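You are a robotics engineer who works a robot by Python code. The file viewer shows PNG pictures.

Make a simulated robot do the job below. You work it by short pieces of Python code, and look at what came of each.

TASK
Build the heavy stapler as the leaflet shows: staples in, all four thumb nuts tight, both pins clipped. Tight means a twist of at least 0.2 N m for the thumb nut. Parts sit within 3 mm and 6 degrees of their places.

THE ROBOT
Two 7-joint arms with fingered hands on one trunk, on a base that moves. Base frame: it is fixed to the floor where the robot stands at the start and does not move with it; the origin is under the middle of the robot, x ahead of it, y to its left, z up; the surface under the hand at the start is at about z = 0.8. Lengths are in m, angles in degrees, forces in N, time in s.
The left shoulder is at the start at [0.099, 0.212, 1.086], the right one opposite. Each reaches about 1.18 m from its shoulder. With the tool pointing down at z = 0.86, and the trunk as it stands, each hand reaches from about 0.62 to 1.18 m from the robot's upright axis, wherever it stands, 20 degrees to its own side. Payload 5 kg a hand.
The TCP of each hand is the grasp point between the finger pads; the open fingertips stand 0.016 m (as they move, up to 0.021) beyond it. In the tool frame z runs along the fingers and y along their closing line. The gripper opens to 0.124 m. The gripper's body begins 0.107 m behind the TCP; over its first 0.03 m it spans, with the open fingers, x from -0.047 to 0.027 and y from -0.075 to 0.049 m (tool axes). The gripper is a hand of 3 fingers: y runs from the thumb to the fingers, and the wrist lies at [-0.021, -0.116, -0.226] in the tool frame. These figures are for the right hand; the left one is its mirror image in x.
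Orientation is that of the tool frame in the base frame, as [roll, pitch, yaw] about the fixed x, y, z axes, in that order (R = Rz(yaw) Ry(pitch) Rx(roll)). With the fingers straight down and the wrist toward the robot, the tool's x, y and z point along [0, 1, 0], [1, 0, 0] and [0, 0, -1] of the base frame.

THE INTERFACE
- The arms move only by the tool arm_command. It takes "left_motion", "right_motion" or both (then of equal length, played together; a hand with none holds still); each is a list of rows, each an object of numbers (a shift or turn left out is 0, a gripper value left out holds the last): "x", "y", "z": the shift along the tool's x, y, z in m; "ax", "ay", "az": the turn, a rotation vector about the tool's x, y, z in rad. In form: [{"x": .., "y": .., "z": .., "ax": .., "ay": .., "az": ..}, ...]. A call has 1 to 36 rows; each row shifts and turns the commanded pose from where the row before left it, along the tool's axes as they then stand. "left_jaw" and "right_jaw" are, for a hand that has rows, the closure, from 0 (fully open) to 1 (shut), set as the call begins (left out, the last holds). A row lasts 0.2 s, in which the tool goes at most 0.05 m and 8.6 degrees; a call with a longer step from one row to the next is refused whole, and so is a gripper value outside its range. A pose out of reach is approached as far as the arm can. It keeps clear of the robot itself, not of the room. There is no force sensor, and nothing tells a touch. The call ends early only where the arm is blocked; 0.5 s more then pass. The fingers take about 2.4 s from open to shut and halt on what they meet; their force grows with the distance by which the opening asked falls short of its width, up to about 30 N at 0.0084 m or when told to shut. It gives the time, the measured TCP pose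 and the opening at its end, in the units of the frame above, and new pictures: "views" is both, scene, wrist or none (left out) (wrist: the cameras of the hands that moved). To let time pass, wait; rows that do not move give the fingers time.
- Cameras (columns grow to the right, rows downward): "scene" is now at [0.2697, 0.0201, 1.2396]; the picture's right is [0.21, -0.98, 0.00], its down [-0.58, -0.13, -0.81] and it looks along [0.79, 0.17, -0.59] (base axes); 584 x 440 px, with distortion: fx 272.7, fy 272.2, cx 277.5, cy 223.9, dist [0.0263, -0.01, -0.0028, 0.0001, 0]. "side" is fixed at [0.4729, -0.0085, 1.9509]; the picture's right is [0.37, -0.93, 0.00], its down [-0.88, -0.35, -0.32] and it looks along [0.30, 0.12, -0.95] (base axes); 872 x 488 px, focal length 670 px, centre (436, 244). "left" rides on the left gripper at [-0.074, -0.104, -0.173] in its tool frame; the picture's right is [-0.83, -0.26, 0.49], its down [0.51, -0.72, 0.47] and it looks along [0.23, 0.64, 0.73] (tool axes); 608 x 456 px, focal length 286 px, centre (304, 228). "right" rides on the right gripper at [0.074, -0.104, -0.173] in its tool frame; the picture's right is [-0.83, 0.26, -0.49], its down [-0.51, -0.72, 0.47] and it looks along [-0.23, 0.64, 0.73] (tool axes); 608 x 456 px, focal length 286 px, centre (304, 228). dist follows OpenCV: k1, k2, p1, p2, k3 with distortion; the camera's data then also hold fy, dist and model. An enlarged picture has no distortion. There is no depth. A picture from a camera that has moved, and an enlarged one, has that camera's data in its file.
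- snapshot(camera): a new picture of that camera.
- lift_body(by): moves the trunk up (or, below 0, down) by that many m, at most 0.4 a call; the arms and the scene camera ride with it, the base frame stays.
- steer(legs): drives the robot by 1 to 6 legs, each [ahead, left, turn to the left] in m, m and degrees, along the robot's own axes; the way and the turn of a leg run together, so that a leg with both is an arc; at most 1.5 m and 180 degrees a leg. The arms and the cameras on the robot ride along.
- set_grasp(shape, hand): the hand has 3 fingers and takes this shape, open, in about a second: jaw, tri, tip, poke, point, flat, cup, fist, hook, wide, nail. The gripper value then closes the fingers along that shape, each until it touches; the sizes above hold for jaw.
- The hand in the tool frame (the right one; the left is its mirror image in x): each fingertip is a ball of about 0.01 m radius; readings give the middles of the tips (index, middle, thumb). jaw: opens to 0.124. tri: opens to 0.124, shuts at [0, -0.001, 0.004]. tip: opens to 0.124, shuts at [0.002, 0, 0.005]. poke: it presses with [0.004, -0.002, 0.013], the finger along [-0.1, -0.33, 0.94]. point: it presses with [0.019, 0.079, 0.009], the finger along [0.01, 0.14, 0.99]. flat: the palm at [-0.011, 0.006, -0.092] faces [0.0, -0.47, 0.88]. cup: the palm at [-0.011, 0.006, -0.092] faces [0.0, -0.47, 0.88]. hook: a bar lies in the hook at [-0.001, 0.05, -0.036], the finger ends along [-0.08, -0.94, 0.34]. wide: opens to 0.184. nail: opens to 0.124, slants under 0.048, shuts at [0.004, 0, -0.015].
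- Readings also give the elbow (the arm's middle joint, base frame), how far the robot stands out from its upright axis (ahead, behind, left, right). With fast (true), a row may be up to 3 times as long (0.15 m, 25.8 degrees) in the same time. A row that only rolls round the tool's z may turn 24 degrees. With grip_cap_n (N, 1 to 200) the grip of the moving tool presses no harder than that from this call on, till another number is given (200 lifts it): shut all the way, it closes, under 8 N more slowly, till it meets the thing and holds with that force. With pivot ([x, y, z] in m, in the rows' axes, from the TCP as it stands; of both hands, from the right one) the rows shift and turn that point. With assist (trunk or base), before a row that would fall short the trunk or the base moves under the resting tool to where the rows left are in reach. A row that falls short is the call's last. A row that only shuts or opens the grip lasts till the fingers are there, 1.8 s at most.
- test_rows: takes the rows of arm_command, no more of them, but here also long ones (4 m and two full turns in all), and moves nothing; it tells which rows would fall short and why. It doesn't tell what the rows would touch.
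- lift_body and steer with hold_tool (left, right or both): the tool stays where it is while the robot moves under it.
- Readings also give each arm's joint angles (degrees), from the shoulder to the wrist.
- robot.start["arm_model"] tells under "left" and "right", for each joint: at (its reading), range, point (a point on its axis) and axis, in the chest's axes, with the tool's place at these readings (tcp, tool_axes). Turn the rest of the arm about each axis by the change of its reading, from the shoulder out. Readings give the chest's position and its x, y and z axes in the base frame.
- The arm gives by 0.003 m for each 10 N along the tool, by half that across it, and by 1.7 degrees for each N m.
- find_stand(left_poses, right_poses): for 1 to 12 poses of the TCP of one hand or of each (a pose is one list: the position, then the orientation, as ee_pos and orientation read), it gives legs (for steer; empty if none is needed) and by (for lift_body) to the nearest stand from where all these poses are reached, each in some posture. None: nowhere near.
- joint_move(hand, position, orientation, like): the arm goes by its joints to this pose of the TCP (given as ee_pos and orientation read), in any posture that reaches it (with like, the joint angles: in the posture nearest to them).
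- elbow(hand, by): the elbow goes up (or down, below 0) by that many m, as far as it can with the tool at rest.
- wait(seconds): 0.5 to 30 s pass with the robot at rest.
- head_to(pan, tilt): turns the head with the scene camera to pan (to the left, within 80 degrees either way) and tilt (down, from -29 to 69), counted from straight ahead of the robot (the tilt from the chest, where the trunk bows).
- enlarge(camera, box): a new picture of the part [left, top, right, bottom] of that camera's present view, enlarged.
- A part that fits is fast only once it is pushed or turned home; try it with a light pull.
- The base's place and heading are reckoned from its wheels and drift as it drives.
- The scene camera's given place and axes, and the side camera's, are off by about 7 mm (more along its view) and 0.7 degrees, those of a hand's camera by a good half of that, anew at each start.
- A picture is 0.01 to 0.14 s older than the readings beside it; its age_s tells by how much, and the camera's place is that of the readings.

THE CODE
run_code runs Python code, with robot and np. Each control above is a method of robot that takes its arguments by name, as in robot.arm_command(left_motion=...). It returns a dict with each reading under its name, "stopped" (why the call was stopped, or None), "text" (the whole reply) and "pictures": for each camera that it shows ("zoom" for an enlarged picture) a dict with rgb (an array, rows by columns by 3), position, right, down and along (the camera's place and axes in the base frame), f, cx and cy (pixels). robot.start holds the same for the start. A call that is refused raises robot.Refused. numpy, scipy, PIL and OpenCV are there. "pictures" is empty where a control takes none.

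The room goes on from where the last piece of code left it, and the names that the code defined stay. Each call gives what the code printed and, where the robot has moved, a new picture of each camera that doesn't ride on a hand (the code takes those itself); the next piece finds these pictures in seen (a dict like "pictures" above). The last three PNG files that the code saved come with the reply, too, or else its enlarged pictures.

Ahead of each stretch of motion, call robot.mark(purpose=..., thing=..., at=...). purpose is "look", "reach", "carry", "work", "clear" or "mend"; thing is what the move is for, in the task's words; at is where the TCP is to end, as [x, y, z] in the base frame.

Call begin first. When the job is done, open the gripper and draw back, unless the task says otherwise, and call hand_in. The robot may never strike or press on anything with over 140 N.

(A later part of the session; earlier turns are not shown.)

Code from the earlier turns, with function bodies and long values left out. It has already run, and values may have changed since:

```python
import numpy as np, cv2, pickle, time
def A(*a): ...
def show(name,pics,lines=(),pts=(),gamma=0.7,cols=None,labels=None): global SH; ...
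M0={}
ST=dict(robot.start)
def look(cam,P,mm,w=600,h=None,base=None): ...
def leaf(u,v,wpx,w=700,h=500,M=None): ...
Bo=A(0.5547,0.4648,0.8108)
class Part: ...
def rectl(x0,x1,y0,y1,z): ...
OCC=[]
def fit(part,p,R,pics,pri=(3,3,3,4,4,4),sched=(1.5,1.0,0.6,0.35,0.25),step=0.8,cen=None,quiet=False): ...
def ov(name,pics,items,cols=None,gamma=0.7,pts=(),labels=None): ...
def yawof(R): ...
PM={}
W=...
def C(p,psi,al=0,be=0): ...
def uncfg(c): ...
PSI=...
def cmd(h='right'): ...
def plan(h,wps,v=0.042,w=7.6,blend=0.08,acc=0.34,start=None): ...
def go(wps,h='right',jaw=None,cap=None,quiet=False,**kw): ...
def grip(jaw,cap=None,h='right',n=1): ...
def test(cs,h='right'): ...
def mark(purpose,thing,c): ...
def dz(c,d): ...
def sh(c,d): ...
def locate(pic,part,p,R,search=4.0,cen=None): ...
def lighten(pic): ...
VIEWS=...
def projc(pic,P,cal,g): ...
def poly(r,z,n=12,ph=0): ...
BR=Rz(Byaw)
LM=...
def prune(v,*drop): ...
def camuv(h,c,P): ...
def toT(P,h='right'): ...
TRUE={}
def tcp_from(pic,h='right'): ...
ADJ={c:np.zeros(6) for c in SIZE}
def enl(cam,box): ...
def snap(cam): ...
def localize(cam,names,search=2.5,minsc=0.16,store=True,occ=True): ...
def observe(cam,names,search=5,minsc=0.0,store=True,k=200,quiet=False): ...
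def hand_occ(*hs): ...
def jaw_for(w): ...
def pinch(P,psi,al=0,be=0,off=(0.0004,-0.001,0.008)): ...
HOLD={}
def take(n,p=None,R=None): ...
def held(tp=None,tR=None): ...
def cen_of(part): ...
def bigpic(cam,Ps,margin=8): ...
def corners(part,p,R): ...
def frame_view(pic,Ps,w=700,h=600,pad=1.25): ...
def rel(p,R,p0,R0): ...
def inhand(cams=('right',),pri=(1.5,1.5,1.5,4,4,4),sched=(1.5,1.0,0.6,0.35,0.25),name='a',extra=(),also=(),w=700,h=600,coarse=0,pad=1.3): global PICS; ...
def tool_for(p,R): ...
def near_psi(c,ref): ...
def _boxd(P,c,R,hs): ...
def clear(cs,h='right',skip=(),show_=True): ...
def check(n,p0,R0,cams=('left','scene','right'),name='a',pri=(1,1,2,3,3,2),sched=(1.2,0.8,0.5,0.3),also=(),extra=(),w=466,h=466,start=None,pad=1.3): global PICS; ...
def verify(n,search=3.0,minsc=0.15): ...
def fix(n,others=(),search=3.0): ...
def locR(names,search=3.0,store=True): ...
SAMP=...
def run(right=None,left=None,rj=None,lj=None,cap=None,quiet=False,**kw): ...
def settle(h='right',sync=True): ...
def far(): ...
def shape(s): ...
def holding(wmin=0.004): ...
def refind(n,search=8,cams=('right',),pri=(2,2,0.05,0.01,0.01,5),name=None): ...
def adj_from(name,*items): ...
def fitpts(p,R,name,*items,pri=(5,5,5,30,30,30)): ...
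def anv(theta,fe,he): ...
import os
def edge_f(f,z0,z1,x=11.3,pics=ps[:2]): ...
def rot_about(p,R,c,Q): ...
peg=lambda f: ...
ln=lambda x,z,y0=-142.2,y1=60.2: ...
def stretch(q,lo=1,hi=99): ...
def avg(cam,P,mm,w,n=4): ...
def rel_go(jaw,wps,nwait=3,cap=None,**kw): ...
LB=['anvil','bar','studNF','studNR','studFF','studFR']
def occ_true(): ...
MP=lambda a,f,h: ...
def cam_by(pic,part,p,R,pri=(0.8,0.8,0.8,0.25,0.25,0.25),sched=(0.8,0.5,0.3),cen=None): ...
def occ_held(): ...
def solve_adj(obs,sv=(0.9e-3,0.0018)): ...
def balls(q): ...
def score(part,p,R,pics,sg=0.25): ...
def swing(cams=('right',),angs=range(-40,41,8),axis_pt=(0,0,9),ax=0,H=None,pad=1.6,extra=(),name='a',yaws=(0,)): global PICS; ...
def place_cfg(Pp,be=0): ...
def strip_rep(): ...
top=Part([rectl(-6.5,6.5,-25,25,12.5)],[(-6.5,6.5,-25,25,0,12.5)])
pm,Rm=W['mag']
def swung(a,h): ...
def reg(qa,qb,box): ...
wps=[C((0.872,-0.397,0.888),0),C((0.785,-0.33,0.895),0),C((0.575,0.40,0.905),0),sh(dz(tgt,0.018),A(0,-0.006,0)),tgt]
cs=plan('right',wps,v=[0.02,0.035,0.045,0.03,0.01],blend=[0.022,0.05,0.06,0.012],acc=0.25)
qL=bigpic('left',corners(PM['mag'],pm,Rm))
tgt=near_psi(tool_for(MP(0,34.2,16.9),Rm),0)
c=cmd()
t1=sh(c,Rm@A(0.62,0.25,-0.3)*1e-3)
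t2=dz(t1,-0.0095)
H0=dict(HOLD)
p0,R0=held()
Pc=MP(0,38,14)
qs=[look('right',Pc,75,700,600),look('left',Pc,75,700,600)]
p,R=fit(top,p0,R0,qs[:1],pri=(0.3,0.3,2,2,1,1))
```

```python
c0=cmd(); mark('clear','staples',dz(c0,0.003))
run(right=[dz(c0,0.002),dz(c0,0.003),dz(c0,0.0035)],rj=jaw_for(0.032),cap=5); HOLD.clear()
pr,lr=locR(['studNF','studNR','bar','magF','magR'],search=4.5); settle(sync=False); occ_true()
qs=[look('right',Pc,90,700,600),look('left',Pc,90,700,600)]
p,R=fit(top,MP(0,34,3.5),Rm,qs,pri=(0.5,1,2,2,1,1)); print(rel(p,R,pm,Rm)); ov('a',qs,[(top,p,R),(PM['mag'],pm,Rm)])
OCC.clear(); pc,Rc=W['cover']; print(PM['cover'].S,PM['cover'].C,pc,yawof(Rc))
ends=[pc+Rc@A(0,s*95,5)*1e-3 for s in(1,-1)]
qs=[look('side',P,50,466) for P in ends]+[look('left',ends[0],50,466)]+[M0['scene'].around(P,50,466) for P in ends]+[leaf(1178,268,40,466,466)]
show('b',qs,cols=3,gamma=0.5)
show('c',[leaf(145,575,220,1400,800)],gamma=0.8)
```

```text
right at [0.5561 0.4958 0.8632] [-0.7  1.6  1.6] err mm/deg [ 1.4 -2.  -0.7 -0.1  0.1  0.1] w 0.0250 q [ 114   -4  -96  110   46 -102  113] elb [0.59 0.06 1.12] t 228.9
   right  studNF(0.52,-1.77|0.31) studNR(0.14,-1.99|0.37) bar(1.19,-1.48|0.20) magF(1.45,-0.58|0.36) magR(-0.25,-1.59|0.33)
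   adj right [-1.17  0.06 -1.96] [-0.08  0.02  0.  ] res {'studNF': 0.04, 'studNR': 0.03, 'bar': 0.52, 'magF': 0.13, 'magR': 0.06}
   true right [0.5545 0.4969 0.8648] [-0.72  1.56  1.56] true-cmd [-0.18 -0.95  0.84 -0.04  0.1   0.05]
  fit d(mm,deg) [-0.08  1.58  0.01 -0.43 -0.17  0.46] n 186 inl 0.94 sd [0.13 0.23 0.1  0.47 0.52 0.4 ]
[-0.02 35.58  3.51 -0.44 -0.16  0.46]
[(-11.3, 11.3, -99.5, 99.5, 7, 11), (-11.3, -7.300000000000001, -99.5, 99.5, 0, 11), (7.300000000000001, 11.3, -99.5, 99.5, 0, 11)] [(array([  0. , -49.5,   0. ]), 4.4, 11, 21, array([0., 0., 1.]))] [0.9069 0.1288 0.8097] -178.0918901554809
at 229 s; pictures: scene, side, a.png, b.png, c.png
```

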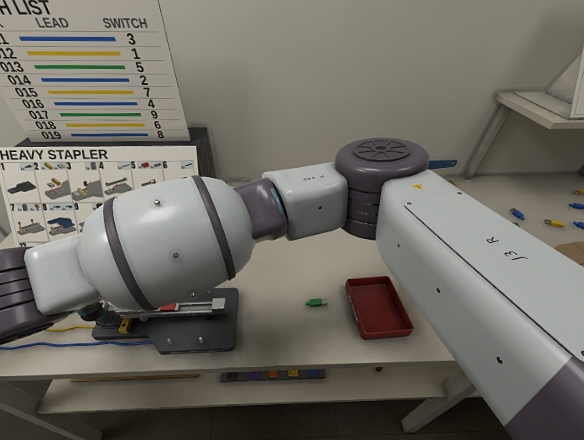

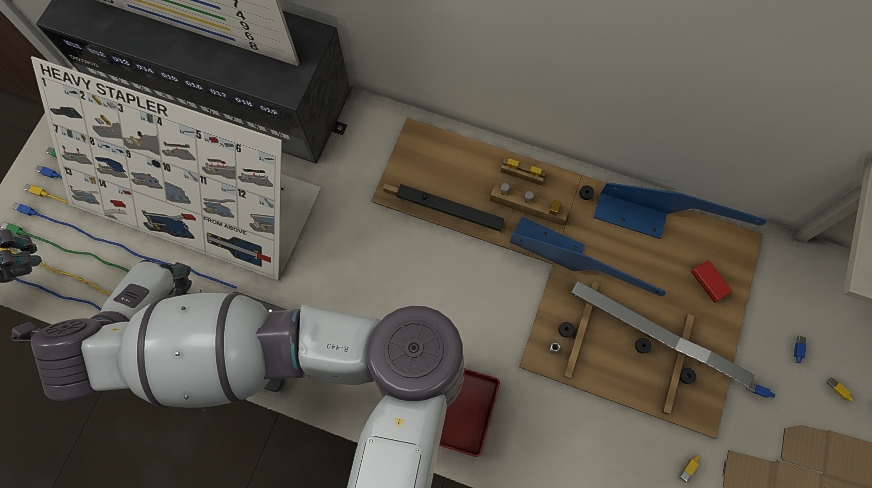

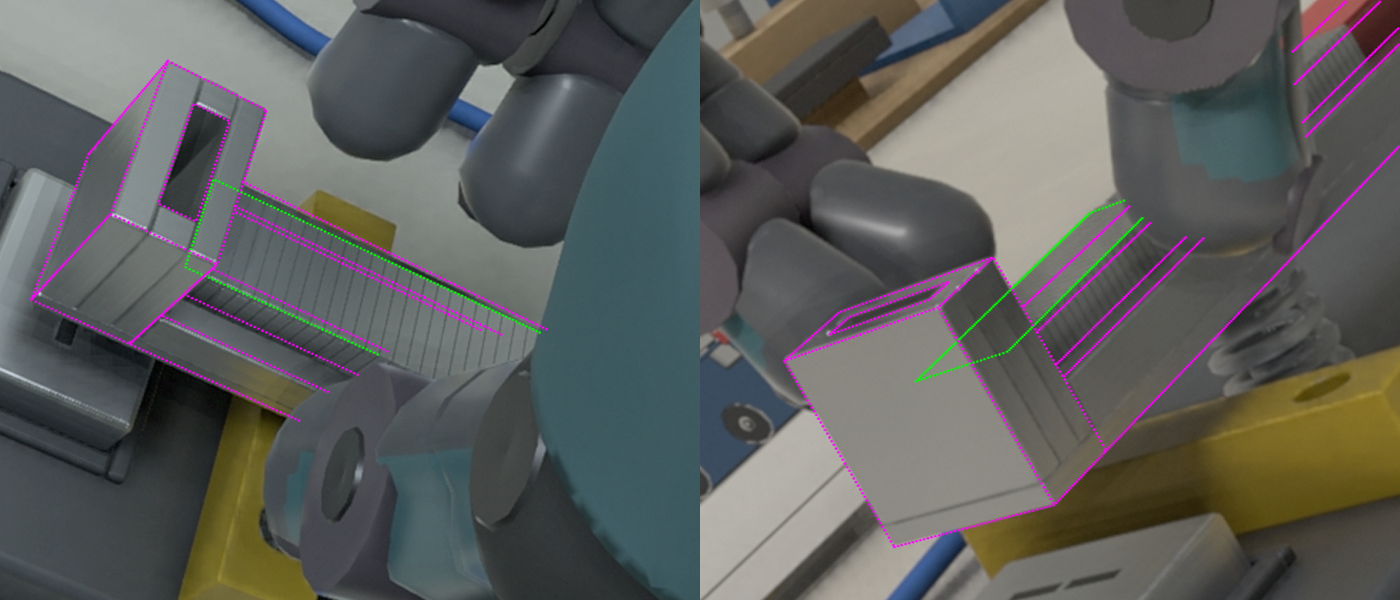

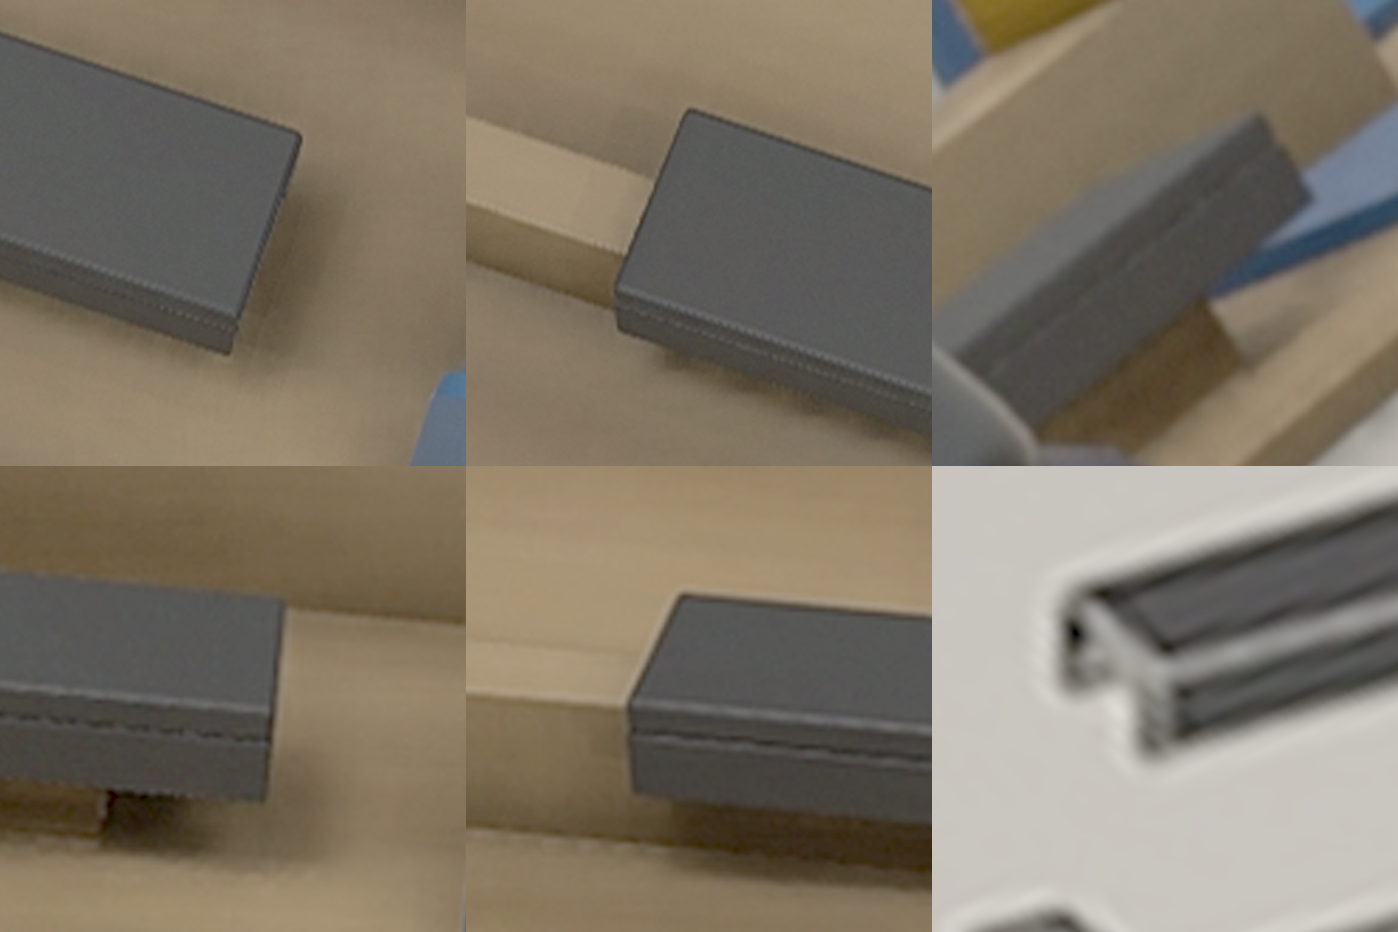

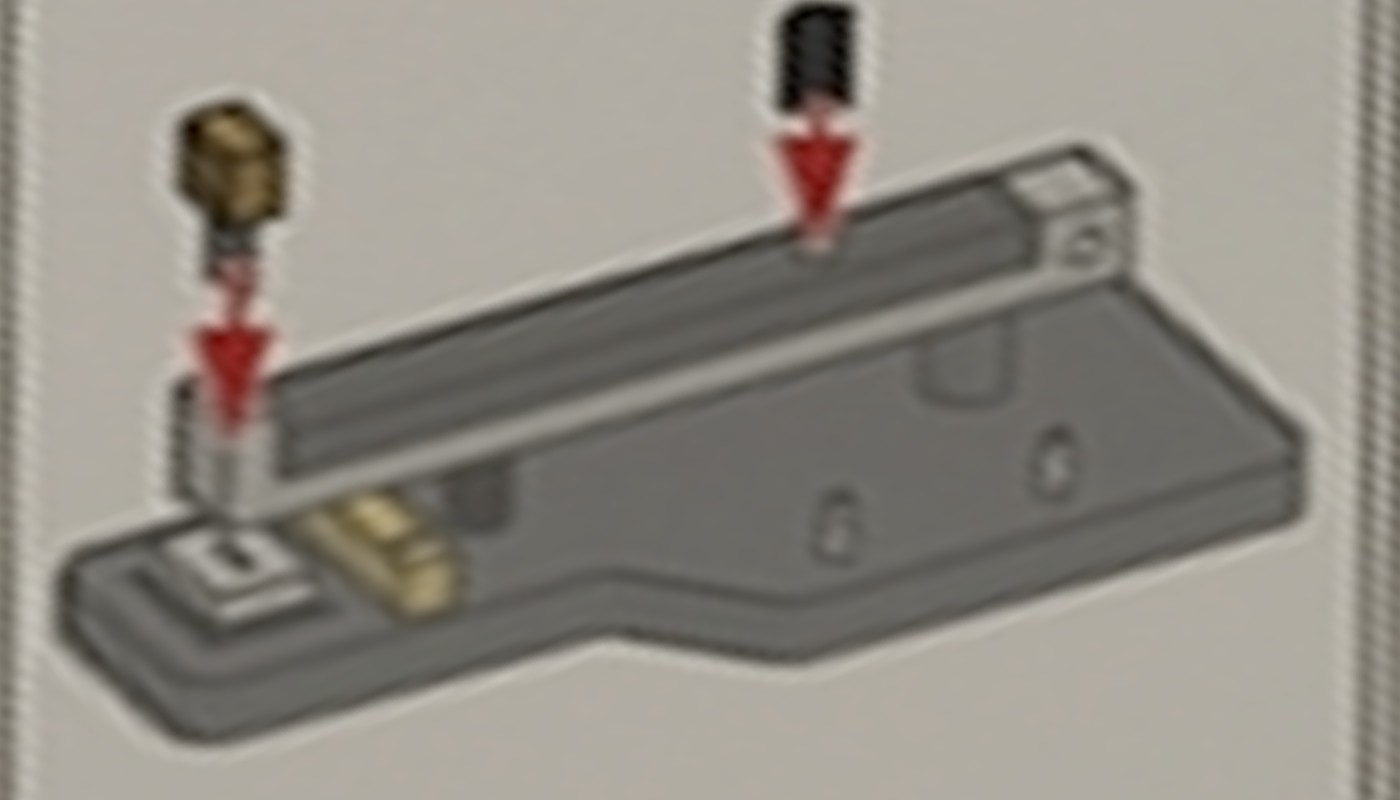

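```python
W['strip2']=(MP(0,34,3.5),Rm)
far(); c0=cmd()
gc=pinch(pc+Rc@A(0,-1,6.6)*1e-3,yawof(Rc)+180,0,0,off=(0,-0.0005,0.005)); print(gc)
wps=[C(c0[:3]+A(0,-0.005,0.045),0),C((0.66,0.25,0.915),0),C((0.885,0.135,0.90),2),dz(gc,0.03)]
cs=plan('right',wps,v=[0.025,0.045,0.045,0.02],blend=[0.025,0.1,0.04]); clear(cs)
mark('reach','cover',gc); run(right=cs,rj=jaw_for(0.038))
pr,lr=locR(['pin1','pin2'],search=5); settle(); occ_true(); area=corners(PM['cover'],pc,Rc)
q=bigpic('right',area); OCC.clear(); localize('scene',LB[1:],store=False,occ=False); localize('side',LB[1:],store=False,occ=False); occ_true()
o=locate(q,PM['cover'],pc,Rc,5); print(np.round(o[4],2),o[2])
ov('a',[frame_view(q,area,1000,700,1.1)],[(PM['cover'],pc,Rc)])
OCC.clear(); area=corners(PM['mag'],pm,Rm); qs=[bigpic(c,area) for c in('side','scene')]
W['mag']=fit(PM['mag'],pm,Rm,qs,pri=(1,1,0.01,0.01,0.01,1),sched=(0.8,0.5,0.3),cen=(0,-50,5)); pm,Rm=W['mag']; print(rel(pm,Rm,Bo,BR))
LM['magF']=(LM['magF'][0],pm,Rm); LM['magR']=(LM['magR'][0],pm,Rm); its=[]
for n,pt,f in (('strip2',top,34),('strip1',top,-17),('pusher',Part([rectl(-6.5,6.5,-13.5,13.5,12.5)]),-55.7)):
    p,R=fit(pt,MP(0,f,3.4),Rm,qs,pri=(1,0.7,1,1,0.01,1),sched=(0.6,0.35,0.25),quiet=True); print(n,rel(p,R,pm,Rm)); W[n]=(p,R); its.append((pt,p,R))
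ov('b',[q.around(MP(0,-5,12),165,1400,450) for q in qs],its,cols=1); os.remove('c.png')
```

```text
[0.9073 0.1298 0.8213 1.9081 0.     0.    ]
   clear {'leaflet': (0.067, 'hand6', 6)} q [115  34 -93  92  51 -65  66] ikerr 0.0
right at [0.9086 0.1286 0.8502] [ 2.1 -0.1 -0.3] err mm/deg [ 1.3 -1.3 -1.2  0.2 -0.1 -0.3] w 0.0365 q [116  34 -95  91  52 -64  66] elb [ 0.53 -0.25  1.14] t 233.0
   right  pin1(-0.10,-1.54|0.19) pin2(1.83,0.84|0.23)
   adj right [2.48 1.99 7.73] [ 0.03 -0.07 -0.06] res {'pin1': 1.14, 'pin2': 0.73}
   true right [0.9121 0.123  0.8457] [ 2.22 -0.19 -0.21] true-cmd [ 4.79 -6.85 -5.62  0.31 -0.19 -0.21]
   scene  bar(0.04,-0.19|0.35) studNF(-0.11,0.00|0.38) studNR(-0.00,-0.03|0.46) studFF(0.13,-0.35|0.45) studFR(0.10,-0.41|0.48)
   adj scene [ 0.22 -0.05  0.95] [-0.05 -0.05 -0.  ] res {'bar': 0.08, 'studNF': 0.15, 'studNR': 0.07, 'studFF': 0.1, 'studFR': 0.15}
   side  bar(-0.22,-0.18|0.45) studNF(-0.20,0.26|0.41) studNR(-0.09,0.32|0.48) studFF(0.09,-0.15|0.43) studFR(0.15,-0.11|0.50)
   adj side [-0.57  0.07  1.6 ] [ 0.01  0.   -0.05] res {'bar': 0.09, 'studNF': 0.21, 'studNR': 0.19, 'studFF': 0.12, 'studFR': 0.15}
[-5.   -4.12] 0.2783481180667877
  fit d(mm,deg) [-0.15 -0.   -0.    0.    0.    0.09] n 3403 inl 0.55 sd [0.01 0.03 0.01 0.01 0.01 0.01]
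[ 0.51 -0.32 23.42  0.06 -0.    0.03]
strip2 [ 0.06 33.31  3.61 -0.42  0.02  0.31]
strip1 [ -0.31 -17.12   3.49  -0.57   0.02  -0.2 ]
pusher [  0.54 -55.38   3.5    0.1   -0.    -0.02]
at 233 s; pictures: scene, side, a.png, b.png
```

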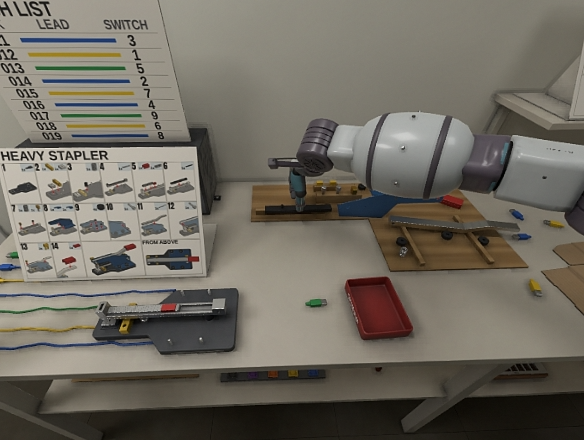

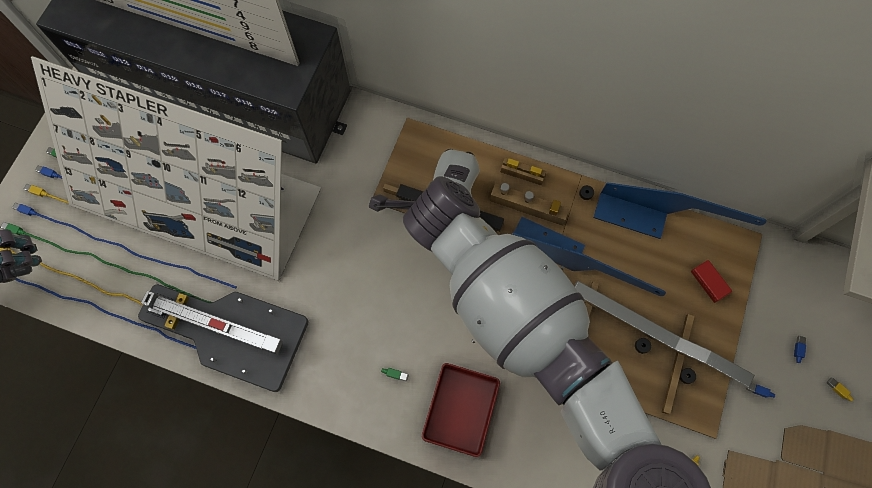

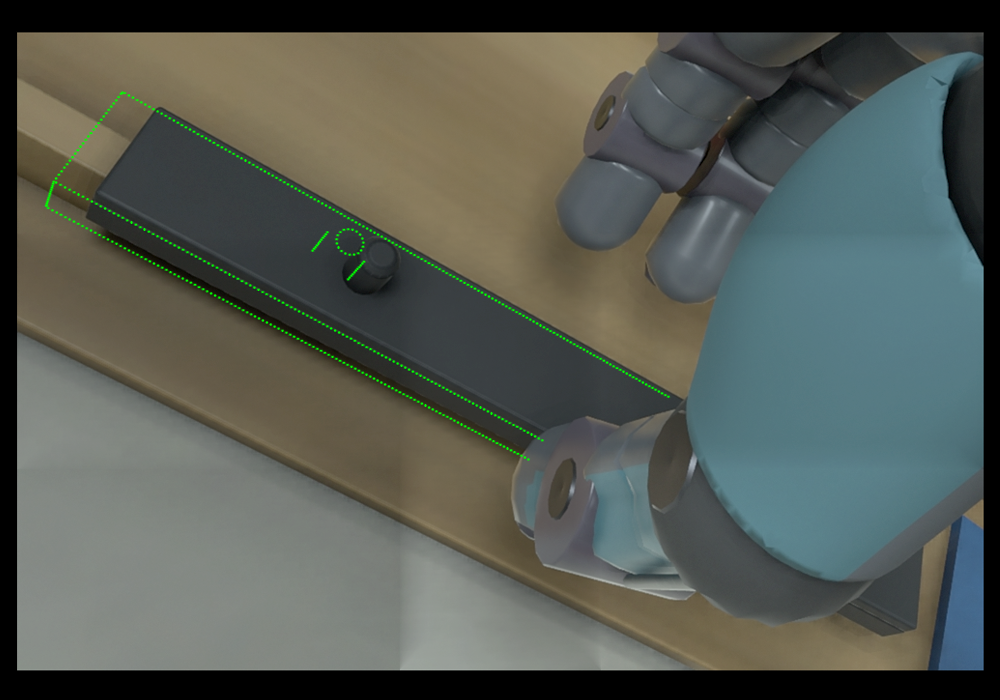

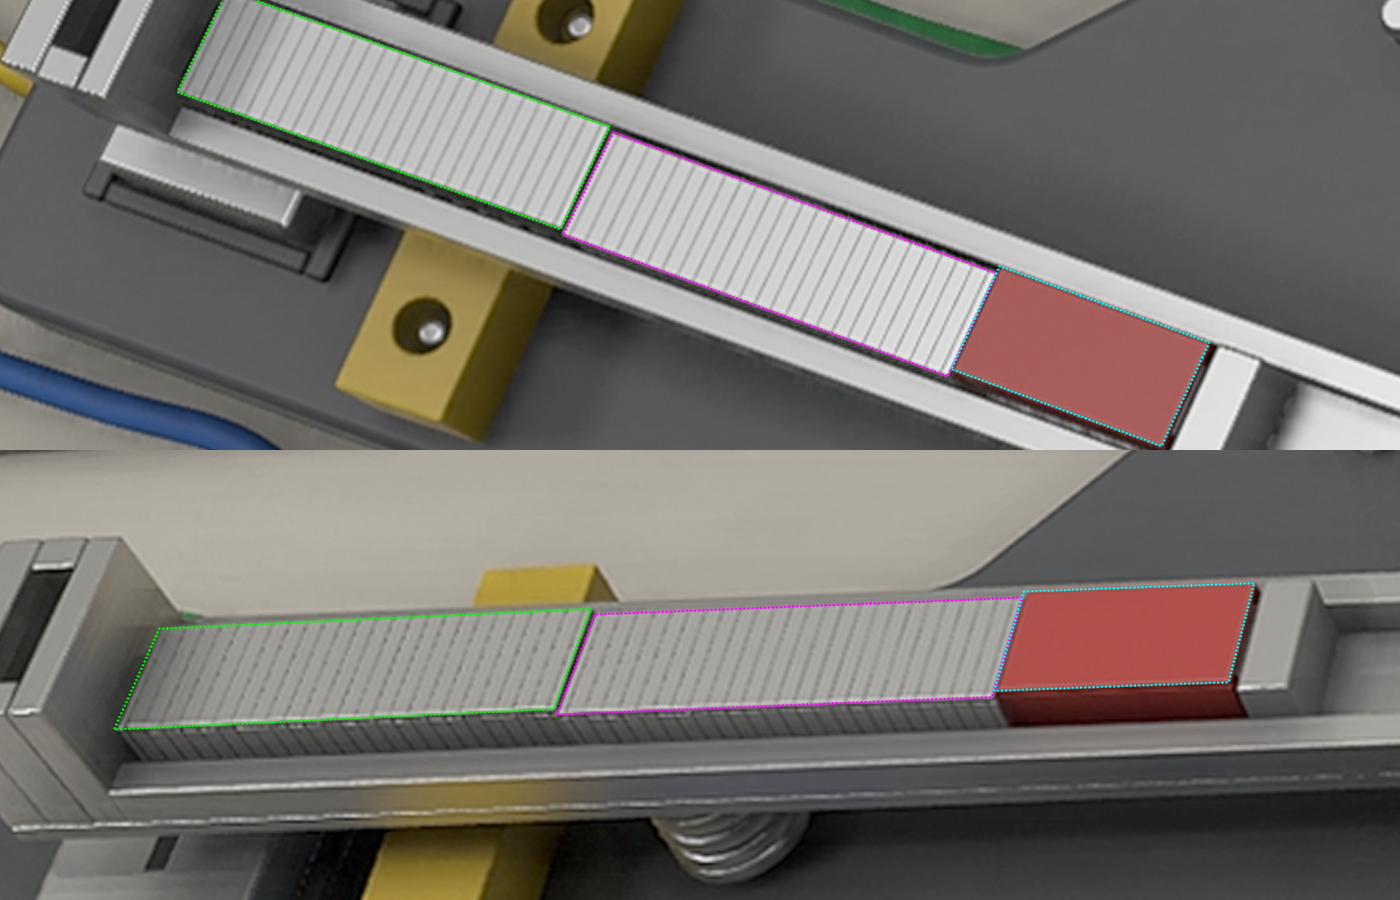

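```python
SAMP.pop(); VIEWS[:]=[v for v in VIEWS if not any(o[0] in('pin1','pin2') for o in v) or v is not VIEWS[-1]]
print(PM['cover'].L[-3:], len(PM['cover'].L))
ADJ['right']=np.zeros(6); TRUE['right']=tcp_from(snap('right')); occ_true(); area=corners(PM['cover'],pc,Rc); q=bigpic('right',area)
o=locate(q,PM['cover'],pc,Rc,5); print(np.round(o[4],2),o[2]); ADJ['right']=solve_adj([('cover',lighten(o[0]),o[1],o[3])]); q.adj=ADJ['right'].copy()
cam_by(q,PM['cover'],pc,Rc,pri=(0.7,0.7,0.7,0.15,0.15,0.3)); settle()
ov('a',[frame_view(q,area,1200,800,1.1)],[(PM['cover'],pc,Rc)])
```

```text
[array([[ 11.3, -99.5,   0. ],
       [ 11.3,  99.5,   0. ]]), array([[ 11.3, -99.5,  11. ],
       [ 11.3,  99.5,  11. ]]), array([[  0.    , -46.9   ,  23.    ],
       [ -0.5072, -46.95  ,  23.    ],
       [ -0.995 , -47.0979,  23.    ],
       [ -1.4445, -47.3382,  23.    ],
       [ -1.8385, -47.6615,  23.    ],
       [ -2.1618, -48.0555,  23.    ],
       [ -2.4021, -48.505 ,  23.    ],
       [ -2.55  , -48.9928,  23.    ],
       [ -2.6   , -49.5   ,  23.    ],
       [ -2.55  , -50.0072,  23.    ],
       [ -2.4021, -50.495 ,  23.    ],
       [ -2.1618, -50.9445,  23.    ],
       [ -1.8385, -51.3385,  23.    ],
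       [ -1.4445, -51.6618,  23.    ],
       [ -0.995 , -51.9021,  23.    ],
       [ -0.5072, -52.05  ,  23.    ],
       [ -0.    , -52.1   ,  23.    ],
       [  0.5072, -52.05  ,  23.    ],
       [  0.995 , -51.9021,  23.    ],
       [  1.4445, -51.6618,  23.    ],
       [  1.8385, -51.3385,  23.    ],
       [  2.1618, -50.9445,  23.    ],
       [  2.4021, -50.495 ,  23.    ],
       [  2.55  , -50.0072,  23.    ],
       [  2.6   , -49.5   ,  23.    ],
       [  2.55  , -48.9928,  23.    ],
       [  2.4021, -48.505 ,  23.    ],
       [  2.1618, -48.0555,  23.    ],
       [  1.8385, -47.6615,  23.    ],
       [  1.4445, -47.3382,  23.    ],
       [  0.995 , -47.0979,  23.    ],
       [  0.5072, -46.95  ,  23.    ],
       [  0.    , -46.9   ,  23.    ]])] 7
[1.68 0.61] 0.373240202665329
   adj right [-1.37 -0.47  0.07] [ 0.03 -0.07  0.02] res {'cover': 0.02}
  fit d(mm,deg) [-0.3   0.01  0.46  0.05  0.13 -0.04] n 479 inl 0.71 sd [0.23 0.09 0.41 0.14 0.14 0.09]
   true right [0.908  0.1291 0.8501] [ 2.2  -0.04 -0.22] true-cmd [-4.16  6.12  4.37 -0.02  0.14 -0.01]
at 233 s; pictures: a.png
```

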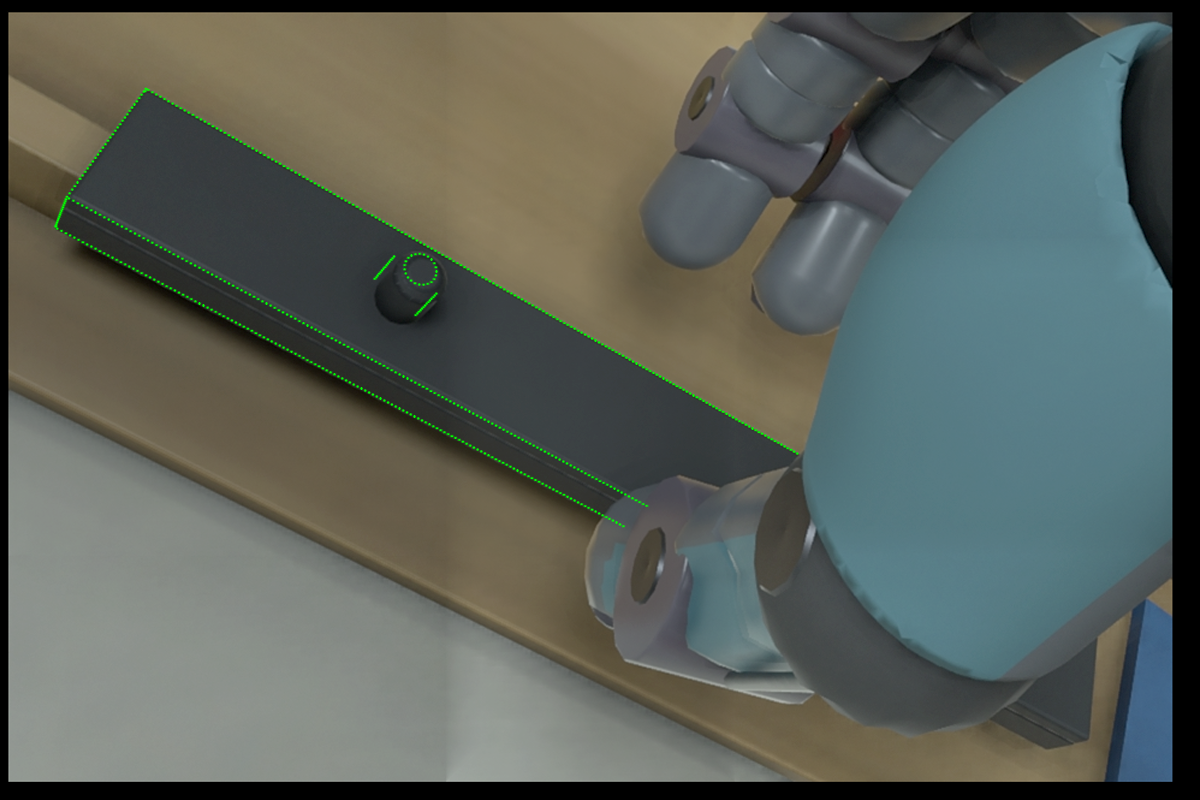

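```python
gc=pinch(pc+Rc@A(0,-1,6.8)*1e-3,yawof(Rc)+180,0,0,off=(0,-0.0015,0.005))
go([dz(gc,0.014),gc],v=[0.014,0.008],blend=0.005); grip(1.0,cap=14); holding(0.012)
def loc_part(part,p,R,search=5,pri=(0.7,0.7,0.7,0.15,0.15,0.3)):
    ADJ['right']=np.zeros(6); TRUE['right']=tcp_from(snap('right')); occ_true(); q=bigpic('right',corners(part,p,R))
    o=locate(q,part,p,R,search); print('   locate',np.round(o[4],2),round(o[2],2)); ADJ['right']=solve_adj([('part',lighten(o[0]),o[1],o[3])]); q.adj=ADJ['right'].copy()
    cam_by(q,part,p,R,pri=pri); return q
TRUE['right']=uncfg(cmd()); take('cover'); H0=dict(HOLD)
ADJ['right']=np.zeros(6); settle(sync=False)
p,R=inhand(cams=('right',),pri=(2,2,1,1,2,2),w=900,h=600,pad=1.1,coarse=3); print(rel(HOLD['p'],HOLD['R'],H0['p'],H0['R']))
far(); c0=cmd(); PSI['right']=c0[3]
seatc=lambda h,f=-41.0,a=0:(MP(a,f,10.3+h),W['mag'][1])
tgt=near_psi(tool_for(*seatc(21)),180); print(tgt)
wps=[C(c0[:3]+A(-0.002,0,0.055),3),C((0.76,0.17,0.92),75),C((0.575,0.31,0.925),170),dz(tgt,0.025),tgt]
cs=plan('right',wps,v=[0.02,0.04,0.04,0.03,0.012],w=8.2,blend=[0.03,0.1,0.08,0.02],acc=0.28); clear(cs); r=test(cs+[dz(tgt,-0.021)])
```

```text
right at [0.9071 0.1303 0.8228] [1.6 0.1 0.2] err mm/deg [-1.2  0.4  1.2 -0.3  0.1  0.2] w 0.0365 q [115  33 -96  91  50 -62  68] elb [ 0.53 -0.24  1.13] t 234.2
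right at [0.907  0.1304 0.8228] [1.6 0.1 0.2] err mm/deg [-1.3  0.5  1.2 -0.3  0.1  0.2] w 0.0176 q [115  33 -96  91  50 -62  68] elb [ 0.53 -0.24  1.13] t 235.5
   tips [[12.2, 16.5, 5.5], [-11.4, 17.4, 4.8], [1.1, -22.9, 4.0]]
   true right [0.9069 0.1303 0.8241] [1.55 0.06 0.29] true-cmd [-1.49  0.45  2.55 -0.36  0.06  0.29]
   coarse [-1.09  2.54] 0.18
  fit d(mm,deg) [ 0.47 -0.38  2.05  0.46  2.02  1.79] n 440 inl 0.97 sd [0.36 0.11 0.57 0.44 0.32 0.28]
   in tool [-1.62 -3.45 11.06] in base [ 336.63 -348.28    2.23   -3.04    1.26 -178.66]
[ 1.95  0.62  0.74 -0.52 -2.01  1.78]
[  0.5536   0.4217   0.8766 180.2914   2.0209  -0.5439]
   clear {'table': (0.059, 'hand7', 0)} q [112   2 -89  85 120 -94 -96] ikerr 0.0
32 rows: every row is in reach
right fingertips at the last pose, as now bent (base frame): [[0.533, 0.408, 0.855], [0.532, 0.433, 0.856], [0.572, 0.422, 0.855]]
at 235 s; pictures: scene, side, a.png
```

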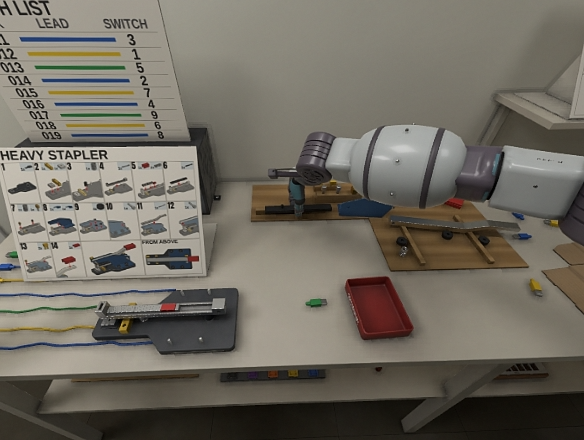

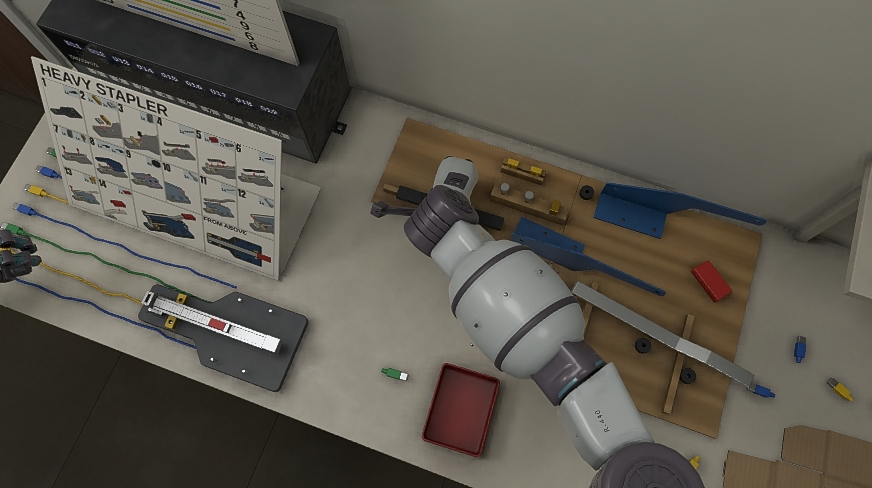

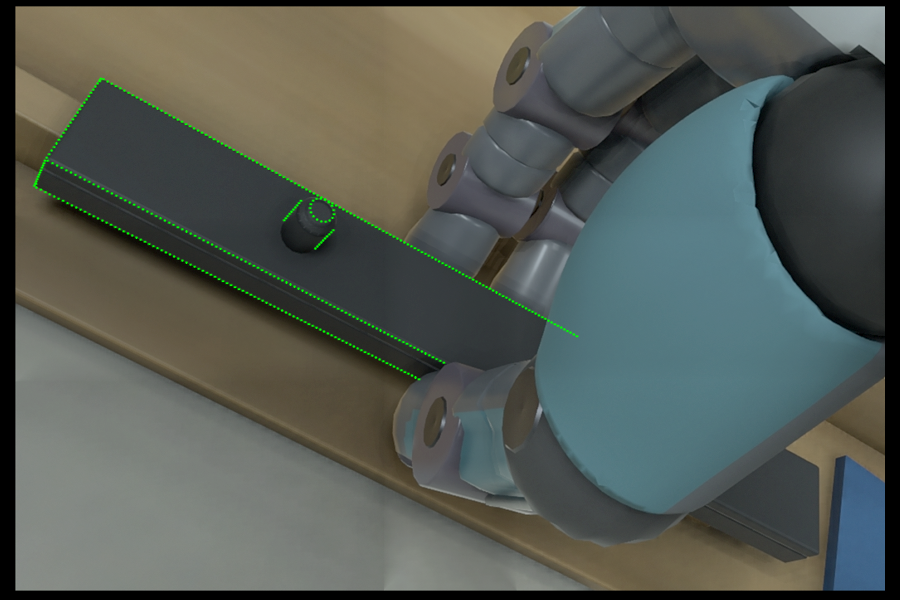

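```python
H0=dict(HOLD); mark('carry','cover',dz(tgt,-0.021)); run(right=cs); holding(0.012); print(ST['right_fingertips'])
pr,lr=locR(['studNF','studNR','studFF','studFR','bar','magF','magR'],search=5); settle()
occ_held(); pl,ll=localize('left',['magF','magR','bar'],search=4.5,occ=False); qL=bigpic('left',corners(PM['mag'],pm,Rm)); cam_by(qL,PM['mag'],pm,Rm)
localize('scene',['studNF','studNR','bar','magF'],store=False,occ=False)
p,R=inhand(cams=('right','left','scene'),pri=(2,2,2,3,3,2),extra=[(PM['mag'],pm,Rm)],pad=1.1,w=620,h=520); print('in mag',rel(p,R,pm,Rm),rel(HOLD['p'],HOLD['R'],H0['p'],H0['R']))
```

```text
right at [0.5531 0.4235 0.8755] [180.2   1.9  -0.7] err mm/deg [-0.6  1.7 -1.1 -0.1 -0.1 -0.2] w 0.0175 q [111   2 -88  85 119 -94 -95] elb [0.59 0.01 1.1 ] t 242.1
[[0.0121, 0.0145, 0.0051], [-0.0132, 0.0157, 0.0054], [-0.0003, -0.0214, 0.003]]
   right  studNF(-2.65,0.95|0.26) studNR(-2.73,0.88|0.29) studFF(-2.32,1.31|0.35) studFR(-2.61,1.18|0.66) magR(-2.73,0.91|0.33)
   adj right [ 1.66 -0.68  0.56] [0.04 0.17 0.06] res {'studNF': 0.1, 'studNR': 0.03, 'studFF': 0.11, 'studFR': 0.06, 'magR': 0.02}
   true right [0.5534 0.4237 0.8765] [180.19   2.    -0.81] true-cmd [-0.29  1.96 -0.1  -0.1  -0.02 -0.27]
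   left  magF(-2.13,0.76|0.35) magR(-2.62,0.60|0.25) bar(-2.96,1.11|0.22)
   adj left [ 1.5  -1.09  0.05] [-0.04  0.09  0.04] res {'magF': 0.04, 'magR': 0.08, 'bar': 0.8}
  fit d(mm,deg) [-0.03 -0.1  -0.25  0.08 -0.24  0.03] n 1172 inl 0.63 sd [0.29 0.49 0.12 0.03 0.16 0.05]
   scene  studNF(-0.23,0.03|0.45) studNR(-0.06,0.15|0.44) bar(-0.01,-0.17|0.39)
   adj scene [ 0.07 -0.07  0.25] [ 0.02 -0.04 -0.08] res {'studNF': 0.1, 'studNR': 0.06, 'bar': 0.05}
  fit d(mm,deg) [-0.74  0.39 -0.93  1.41 -0.34  0.29] n 1178 inl 0.61 sd [0.05 0.05 0.04 0.04 0.19 0.03]
   in tool [-2.06 -2.75 11.96] in base [ -0.4  -38.86  53.71   1.72  -0.42   0.21]
in mag [ -0.93 -38.5   30.33   1.66  -0.42   0.17] [-0.72  0.47 -0.88  1.39 -0.39  0.29]
at 242 s; pictures: scene, side, a.png
```

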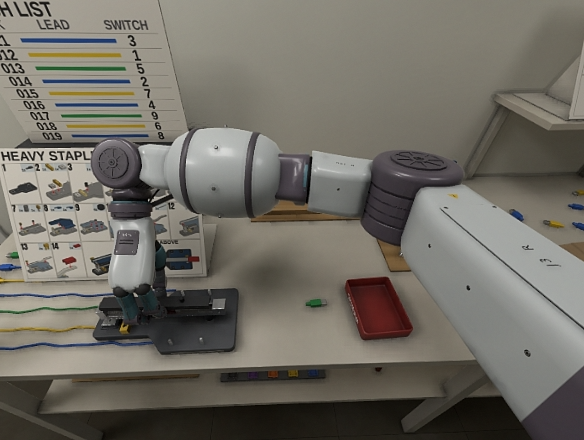

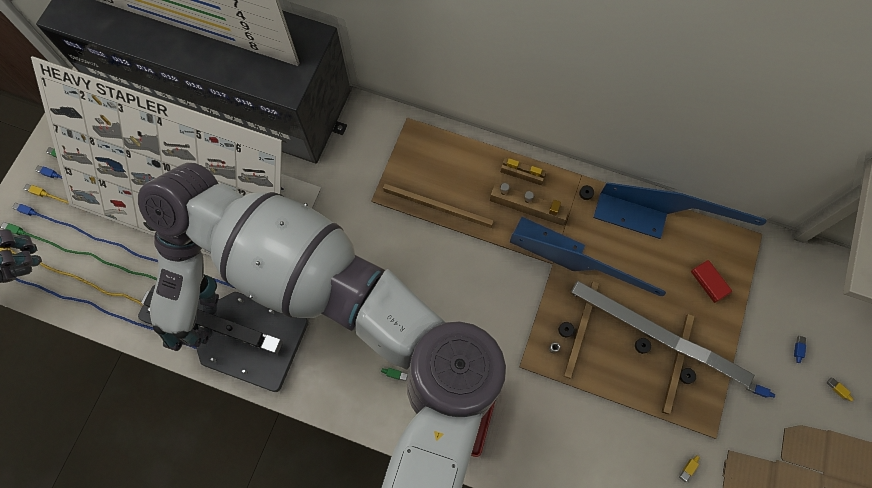

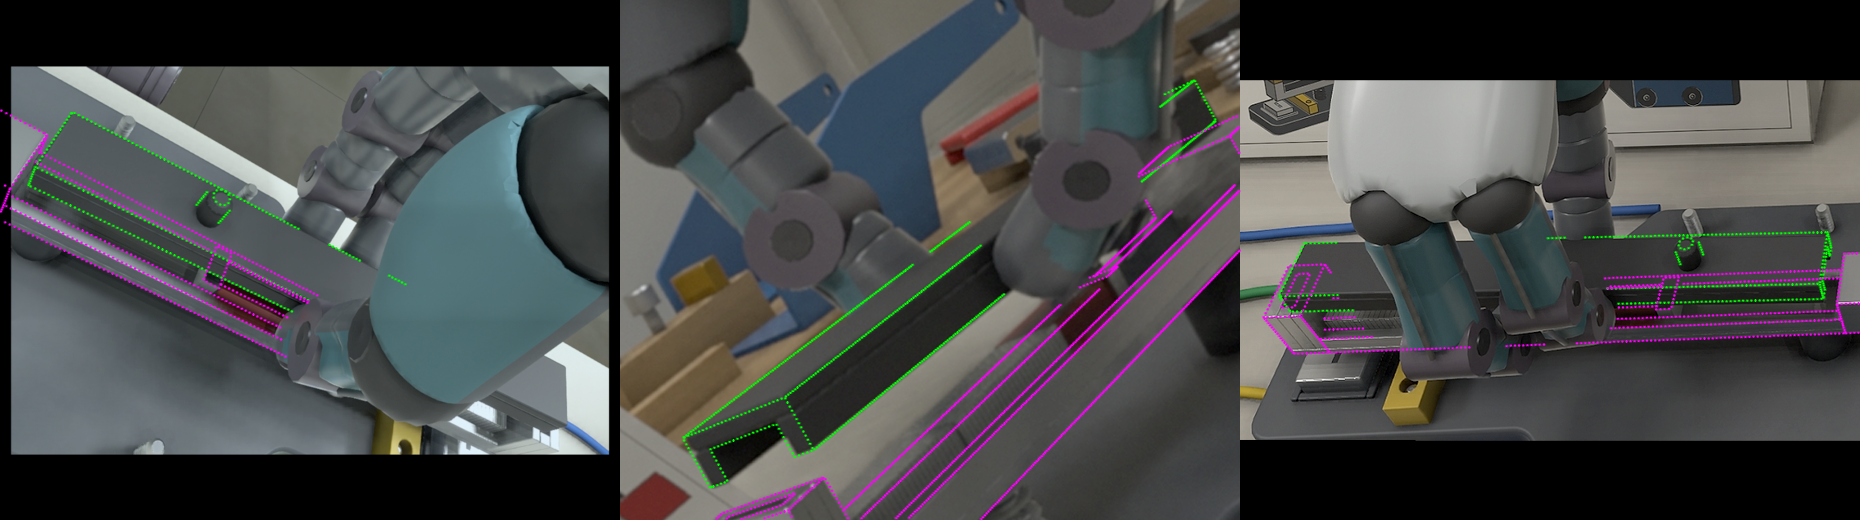

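```python
occ_true()
Pf=p+R@A(0,97,2)*1e-3; Pr=p+R@A(0,-99,0)*1e-3
localize('side',['studNR','studFR','studFF','magR'],store=False,occ=False)
ov('a',[look('left',Pf,45,466),look('scene',Pf,50,466),look('right',Pf,50,466),look('right',Pr,50,466),look('scene',Pr,50,466),look('side',Pr,50,466)],[(PM['cover'],p,R),(PM['mag'],pm,Rm)],cols=3,gamma=0.55)
```

```text
side  studNR(-0.09,0.30|0.47) studFR(0.14,-0.13|0.55) studFF(-0.13,-0.25|0.36) magR(-0.15,0.27|0.42)
   adj side [-0.19 -0.18  1.08] [-0.01 -0.   -0.03] res {'studNR': 0.2, 'studFR': 0.23, 'studFF': 0.24, 'magR': 0.2}
at 242 s; pictures: a.png
```

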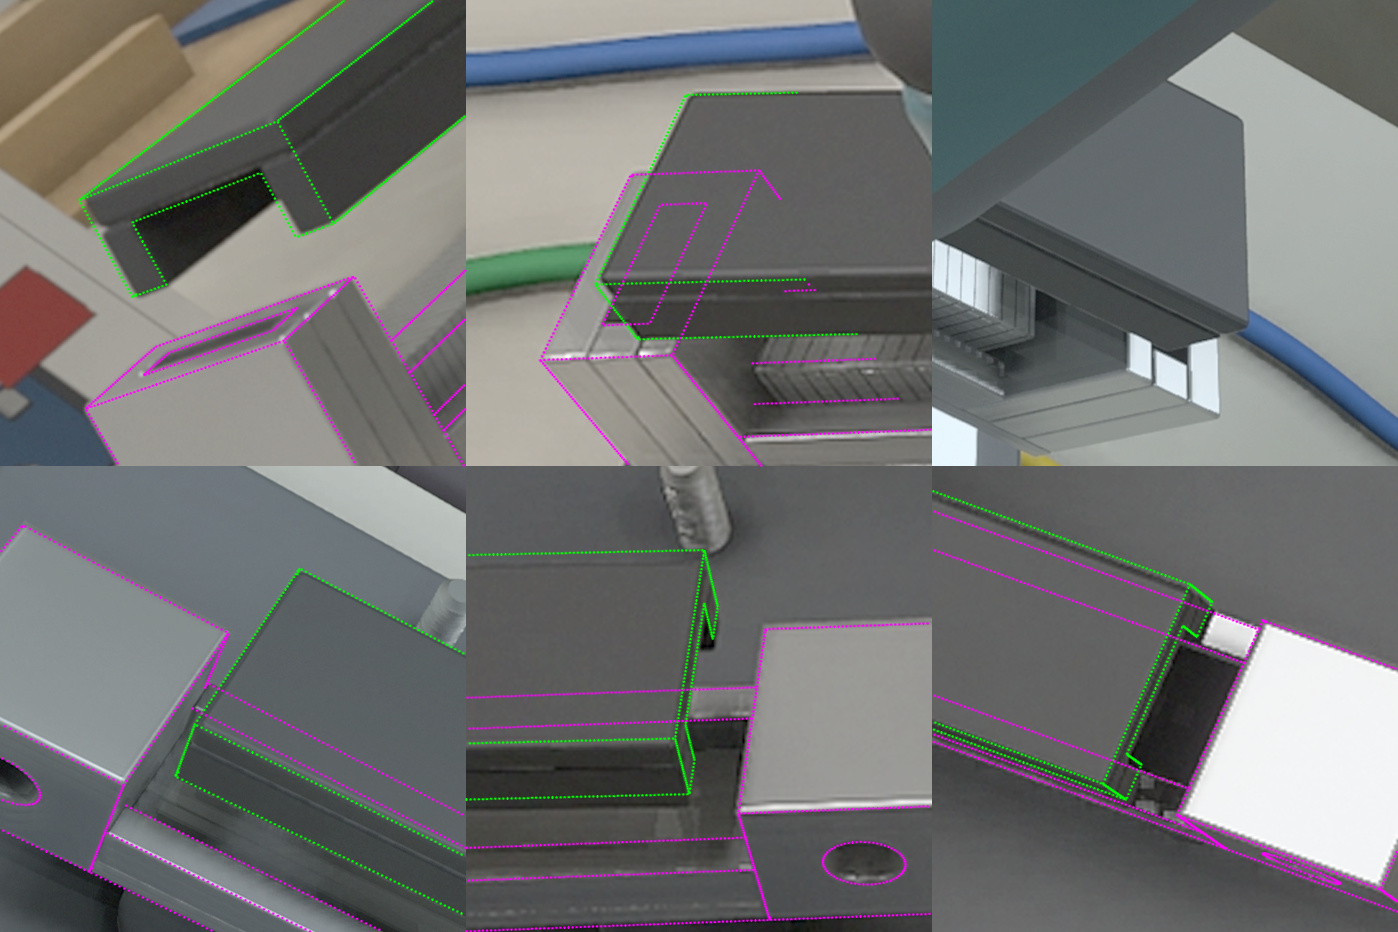

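```python
CAMS=('right','left','scene','side')
p,R=inhand(cams=CAMS,pri=(1,1,1,1,1,1),sched=(0.8,0.5,0.3),pad=1.1,w=300,h=260,name='b'); print('in mag',rel(p,R,pm,Rm))
t1=near_psi(tool_for(*seatc(19)),180); t2=near_psi(tool_for(*seatc(7.3)),180); print(t1)
go([t1,t2],v=0.004,w=1.5,blend=0.002); H0=dict(HOLD)
pr,lr=locR(['studNF','studNR','studFF','studFR','bar','magR'],search=5); settle()
localize('scene',['studNF','studNR','bar'],store=False,occ=False)
p,R=inhand(cams=CAMS,pri=(1,1,1,1,1,1),sched=(0.8,0.5,0.3),pad=1.1,w=300,h=260,name='b'); print('in mag',rel(p,R,pm,Rm),rel(HOLD['p'],HOLD['R'],H0['p'],H0['R']))
Pf=p+R@A(0,97,2)*1e-3; Pr=p+R@A(0,-99,0)*1e-3; os.remove('b.png')
ov('a',[look('left',Pf,45,466),look('scene',Pf,50,466),look('left',Pr,50,466),look('right',Pr,50,466),look('scene',Pr,50,466),look('side',Pr,50,466)],[(PM['cover'],p,R),(PM['mag'],pm,Rm)],cols=3,gamma=0.55)
```

```text
fit d(mm,deg) [-0.36 -0.07 -0.43  0.29  0.71 -0.17] n 1976 inl 0.62 sd [0.03 0.04 0.03 0.02 0.13 0.02]
   in tool [-1.99 -2.37 12.43] in base [ -0.8  -38.91  53.26   2.03   0.27   0.02]
in mag [ -1.33 -38.55  29.88   1.97   0.27  -0.01]
[  0.5547   0.4217   0.876  180.1379   1.6567   1.1525]
right at [0.555  0.4191 0.8645] [180.1   1.5   1.3] err mm/deg [ 0.3 -2.6  0.2 -0.1 -0.1  0.1] w 0.0175 q [112   1 -90  85 119 -94 -95] elb [0.59 0.01 1.1 ] t 243.4
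   right  studNF(-3.40,-1.25|0.48) studNR(-3.61,-1.48|0.50) studFF(-3.32,-0.59|0.34) studFR(-3.72,-0.82|0.67) magR(-3.75,-1.28|0.31)
   adj right [2.37 1.03 1.24] [-0.06  0.18 -0.03] res {'studNF': 0.06, 'studNR': 0.07, 'studFF': 0.09, 'studFR': 0.05, 'magR': 0.01}
   true right [0.5548 0.4213 0.865 ] [180.1    1.43   1.13] true-cmd [ 0.07 -0.41  0.72 -0.04 -0.22 -0.03]
   scene  studNF(-0.16,0.04|0.42) studNR(-0.01,-0.00|0.47)
   adj scene [-0.11  0.13  0.26] [-0.    0.01  0.01] res {'studNF': 0.06, 'studNR': 0.06}
  fit d(mm,deg) [-0.01  0.51  0.22  0.06 -0.1   0.11] n 1867 inl 0.55 sd [0.03 0.04 0.03 0.03 0.15 0.03]
   in tool [-2.51 -2.35 12.2 ] in base [  0.65 -41.23  41.93   0.14  -0.33   0.1 ]
in mag [  0.12 -40.89  18.55   0.08  -0.32   0.07] [ 0.01  0.52  0.22  0.06 -0.1   0.11]
at 243 s; pictures: scene, side, a.png
```

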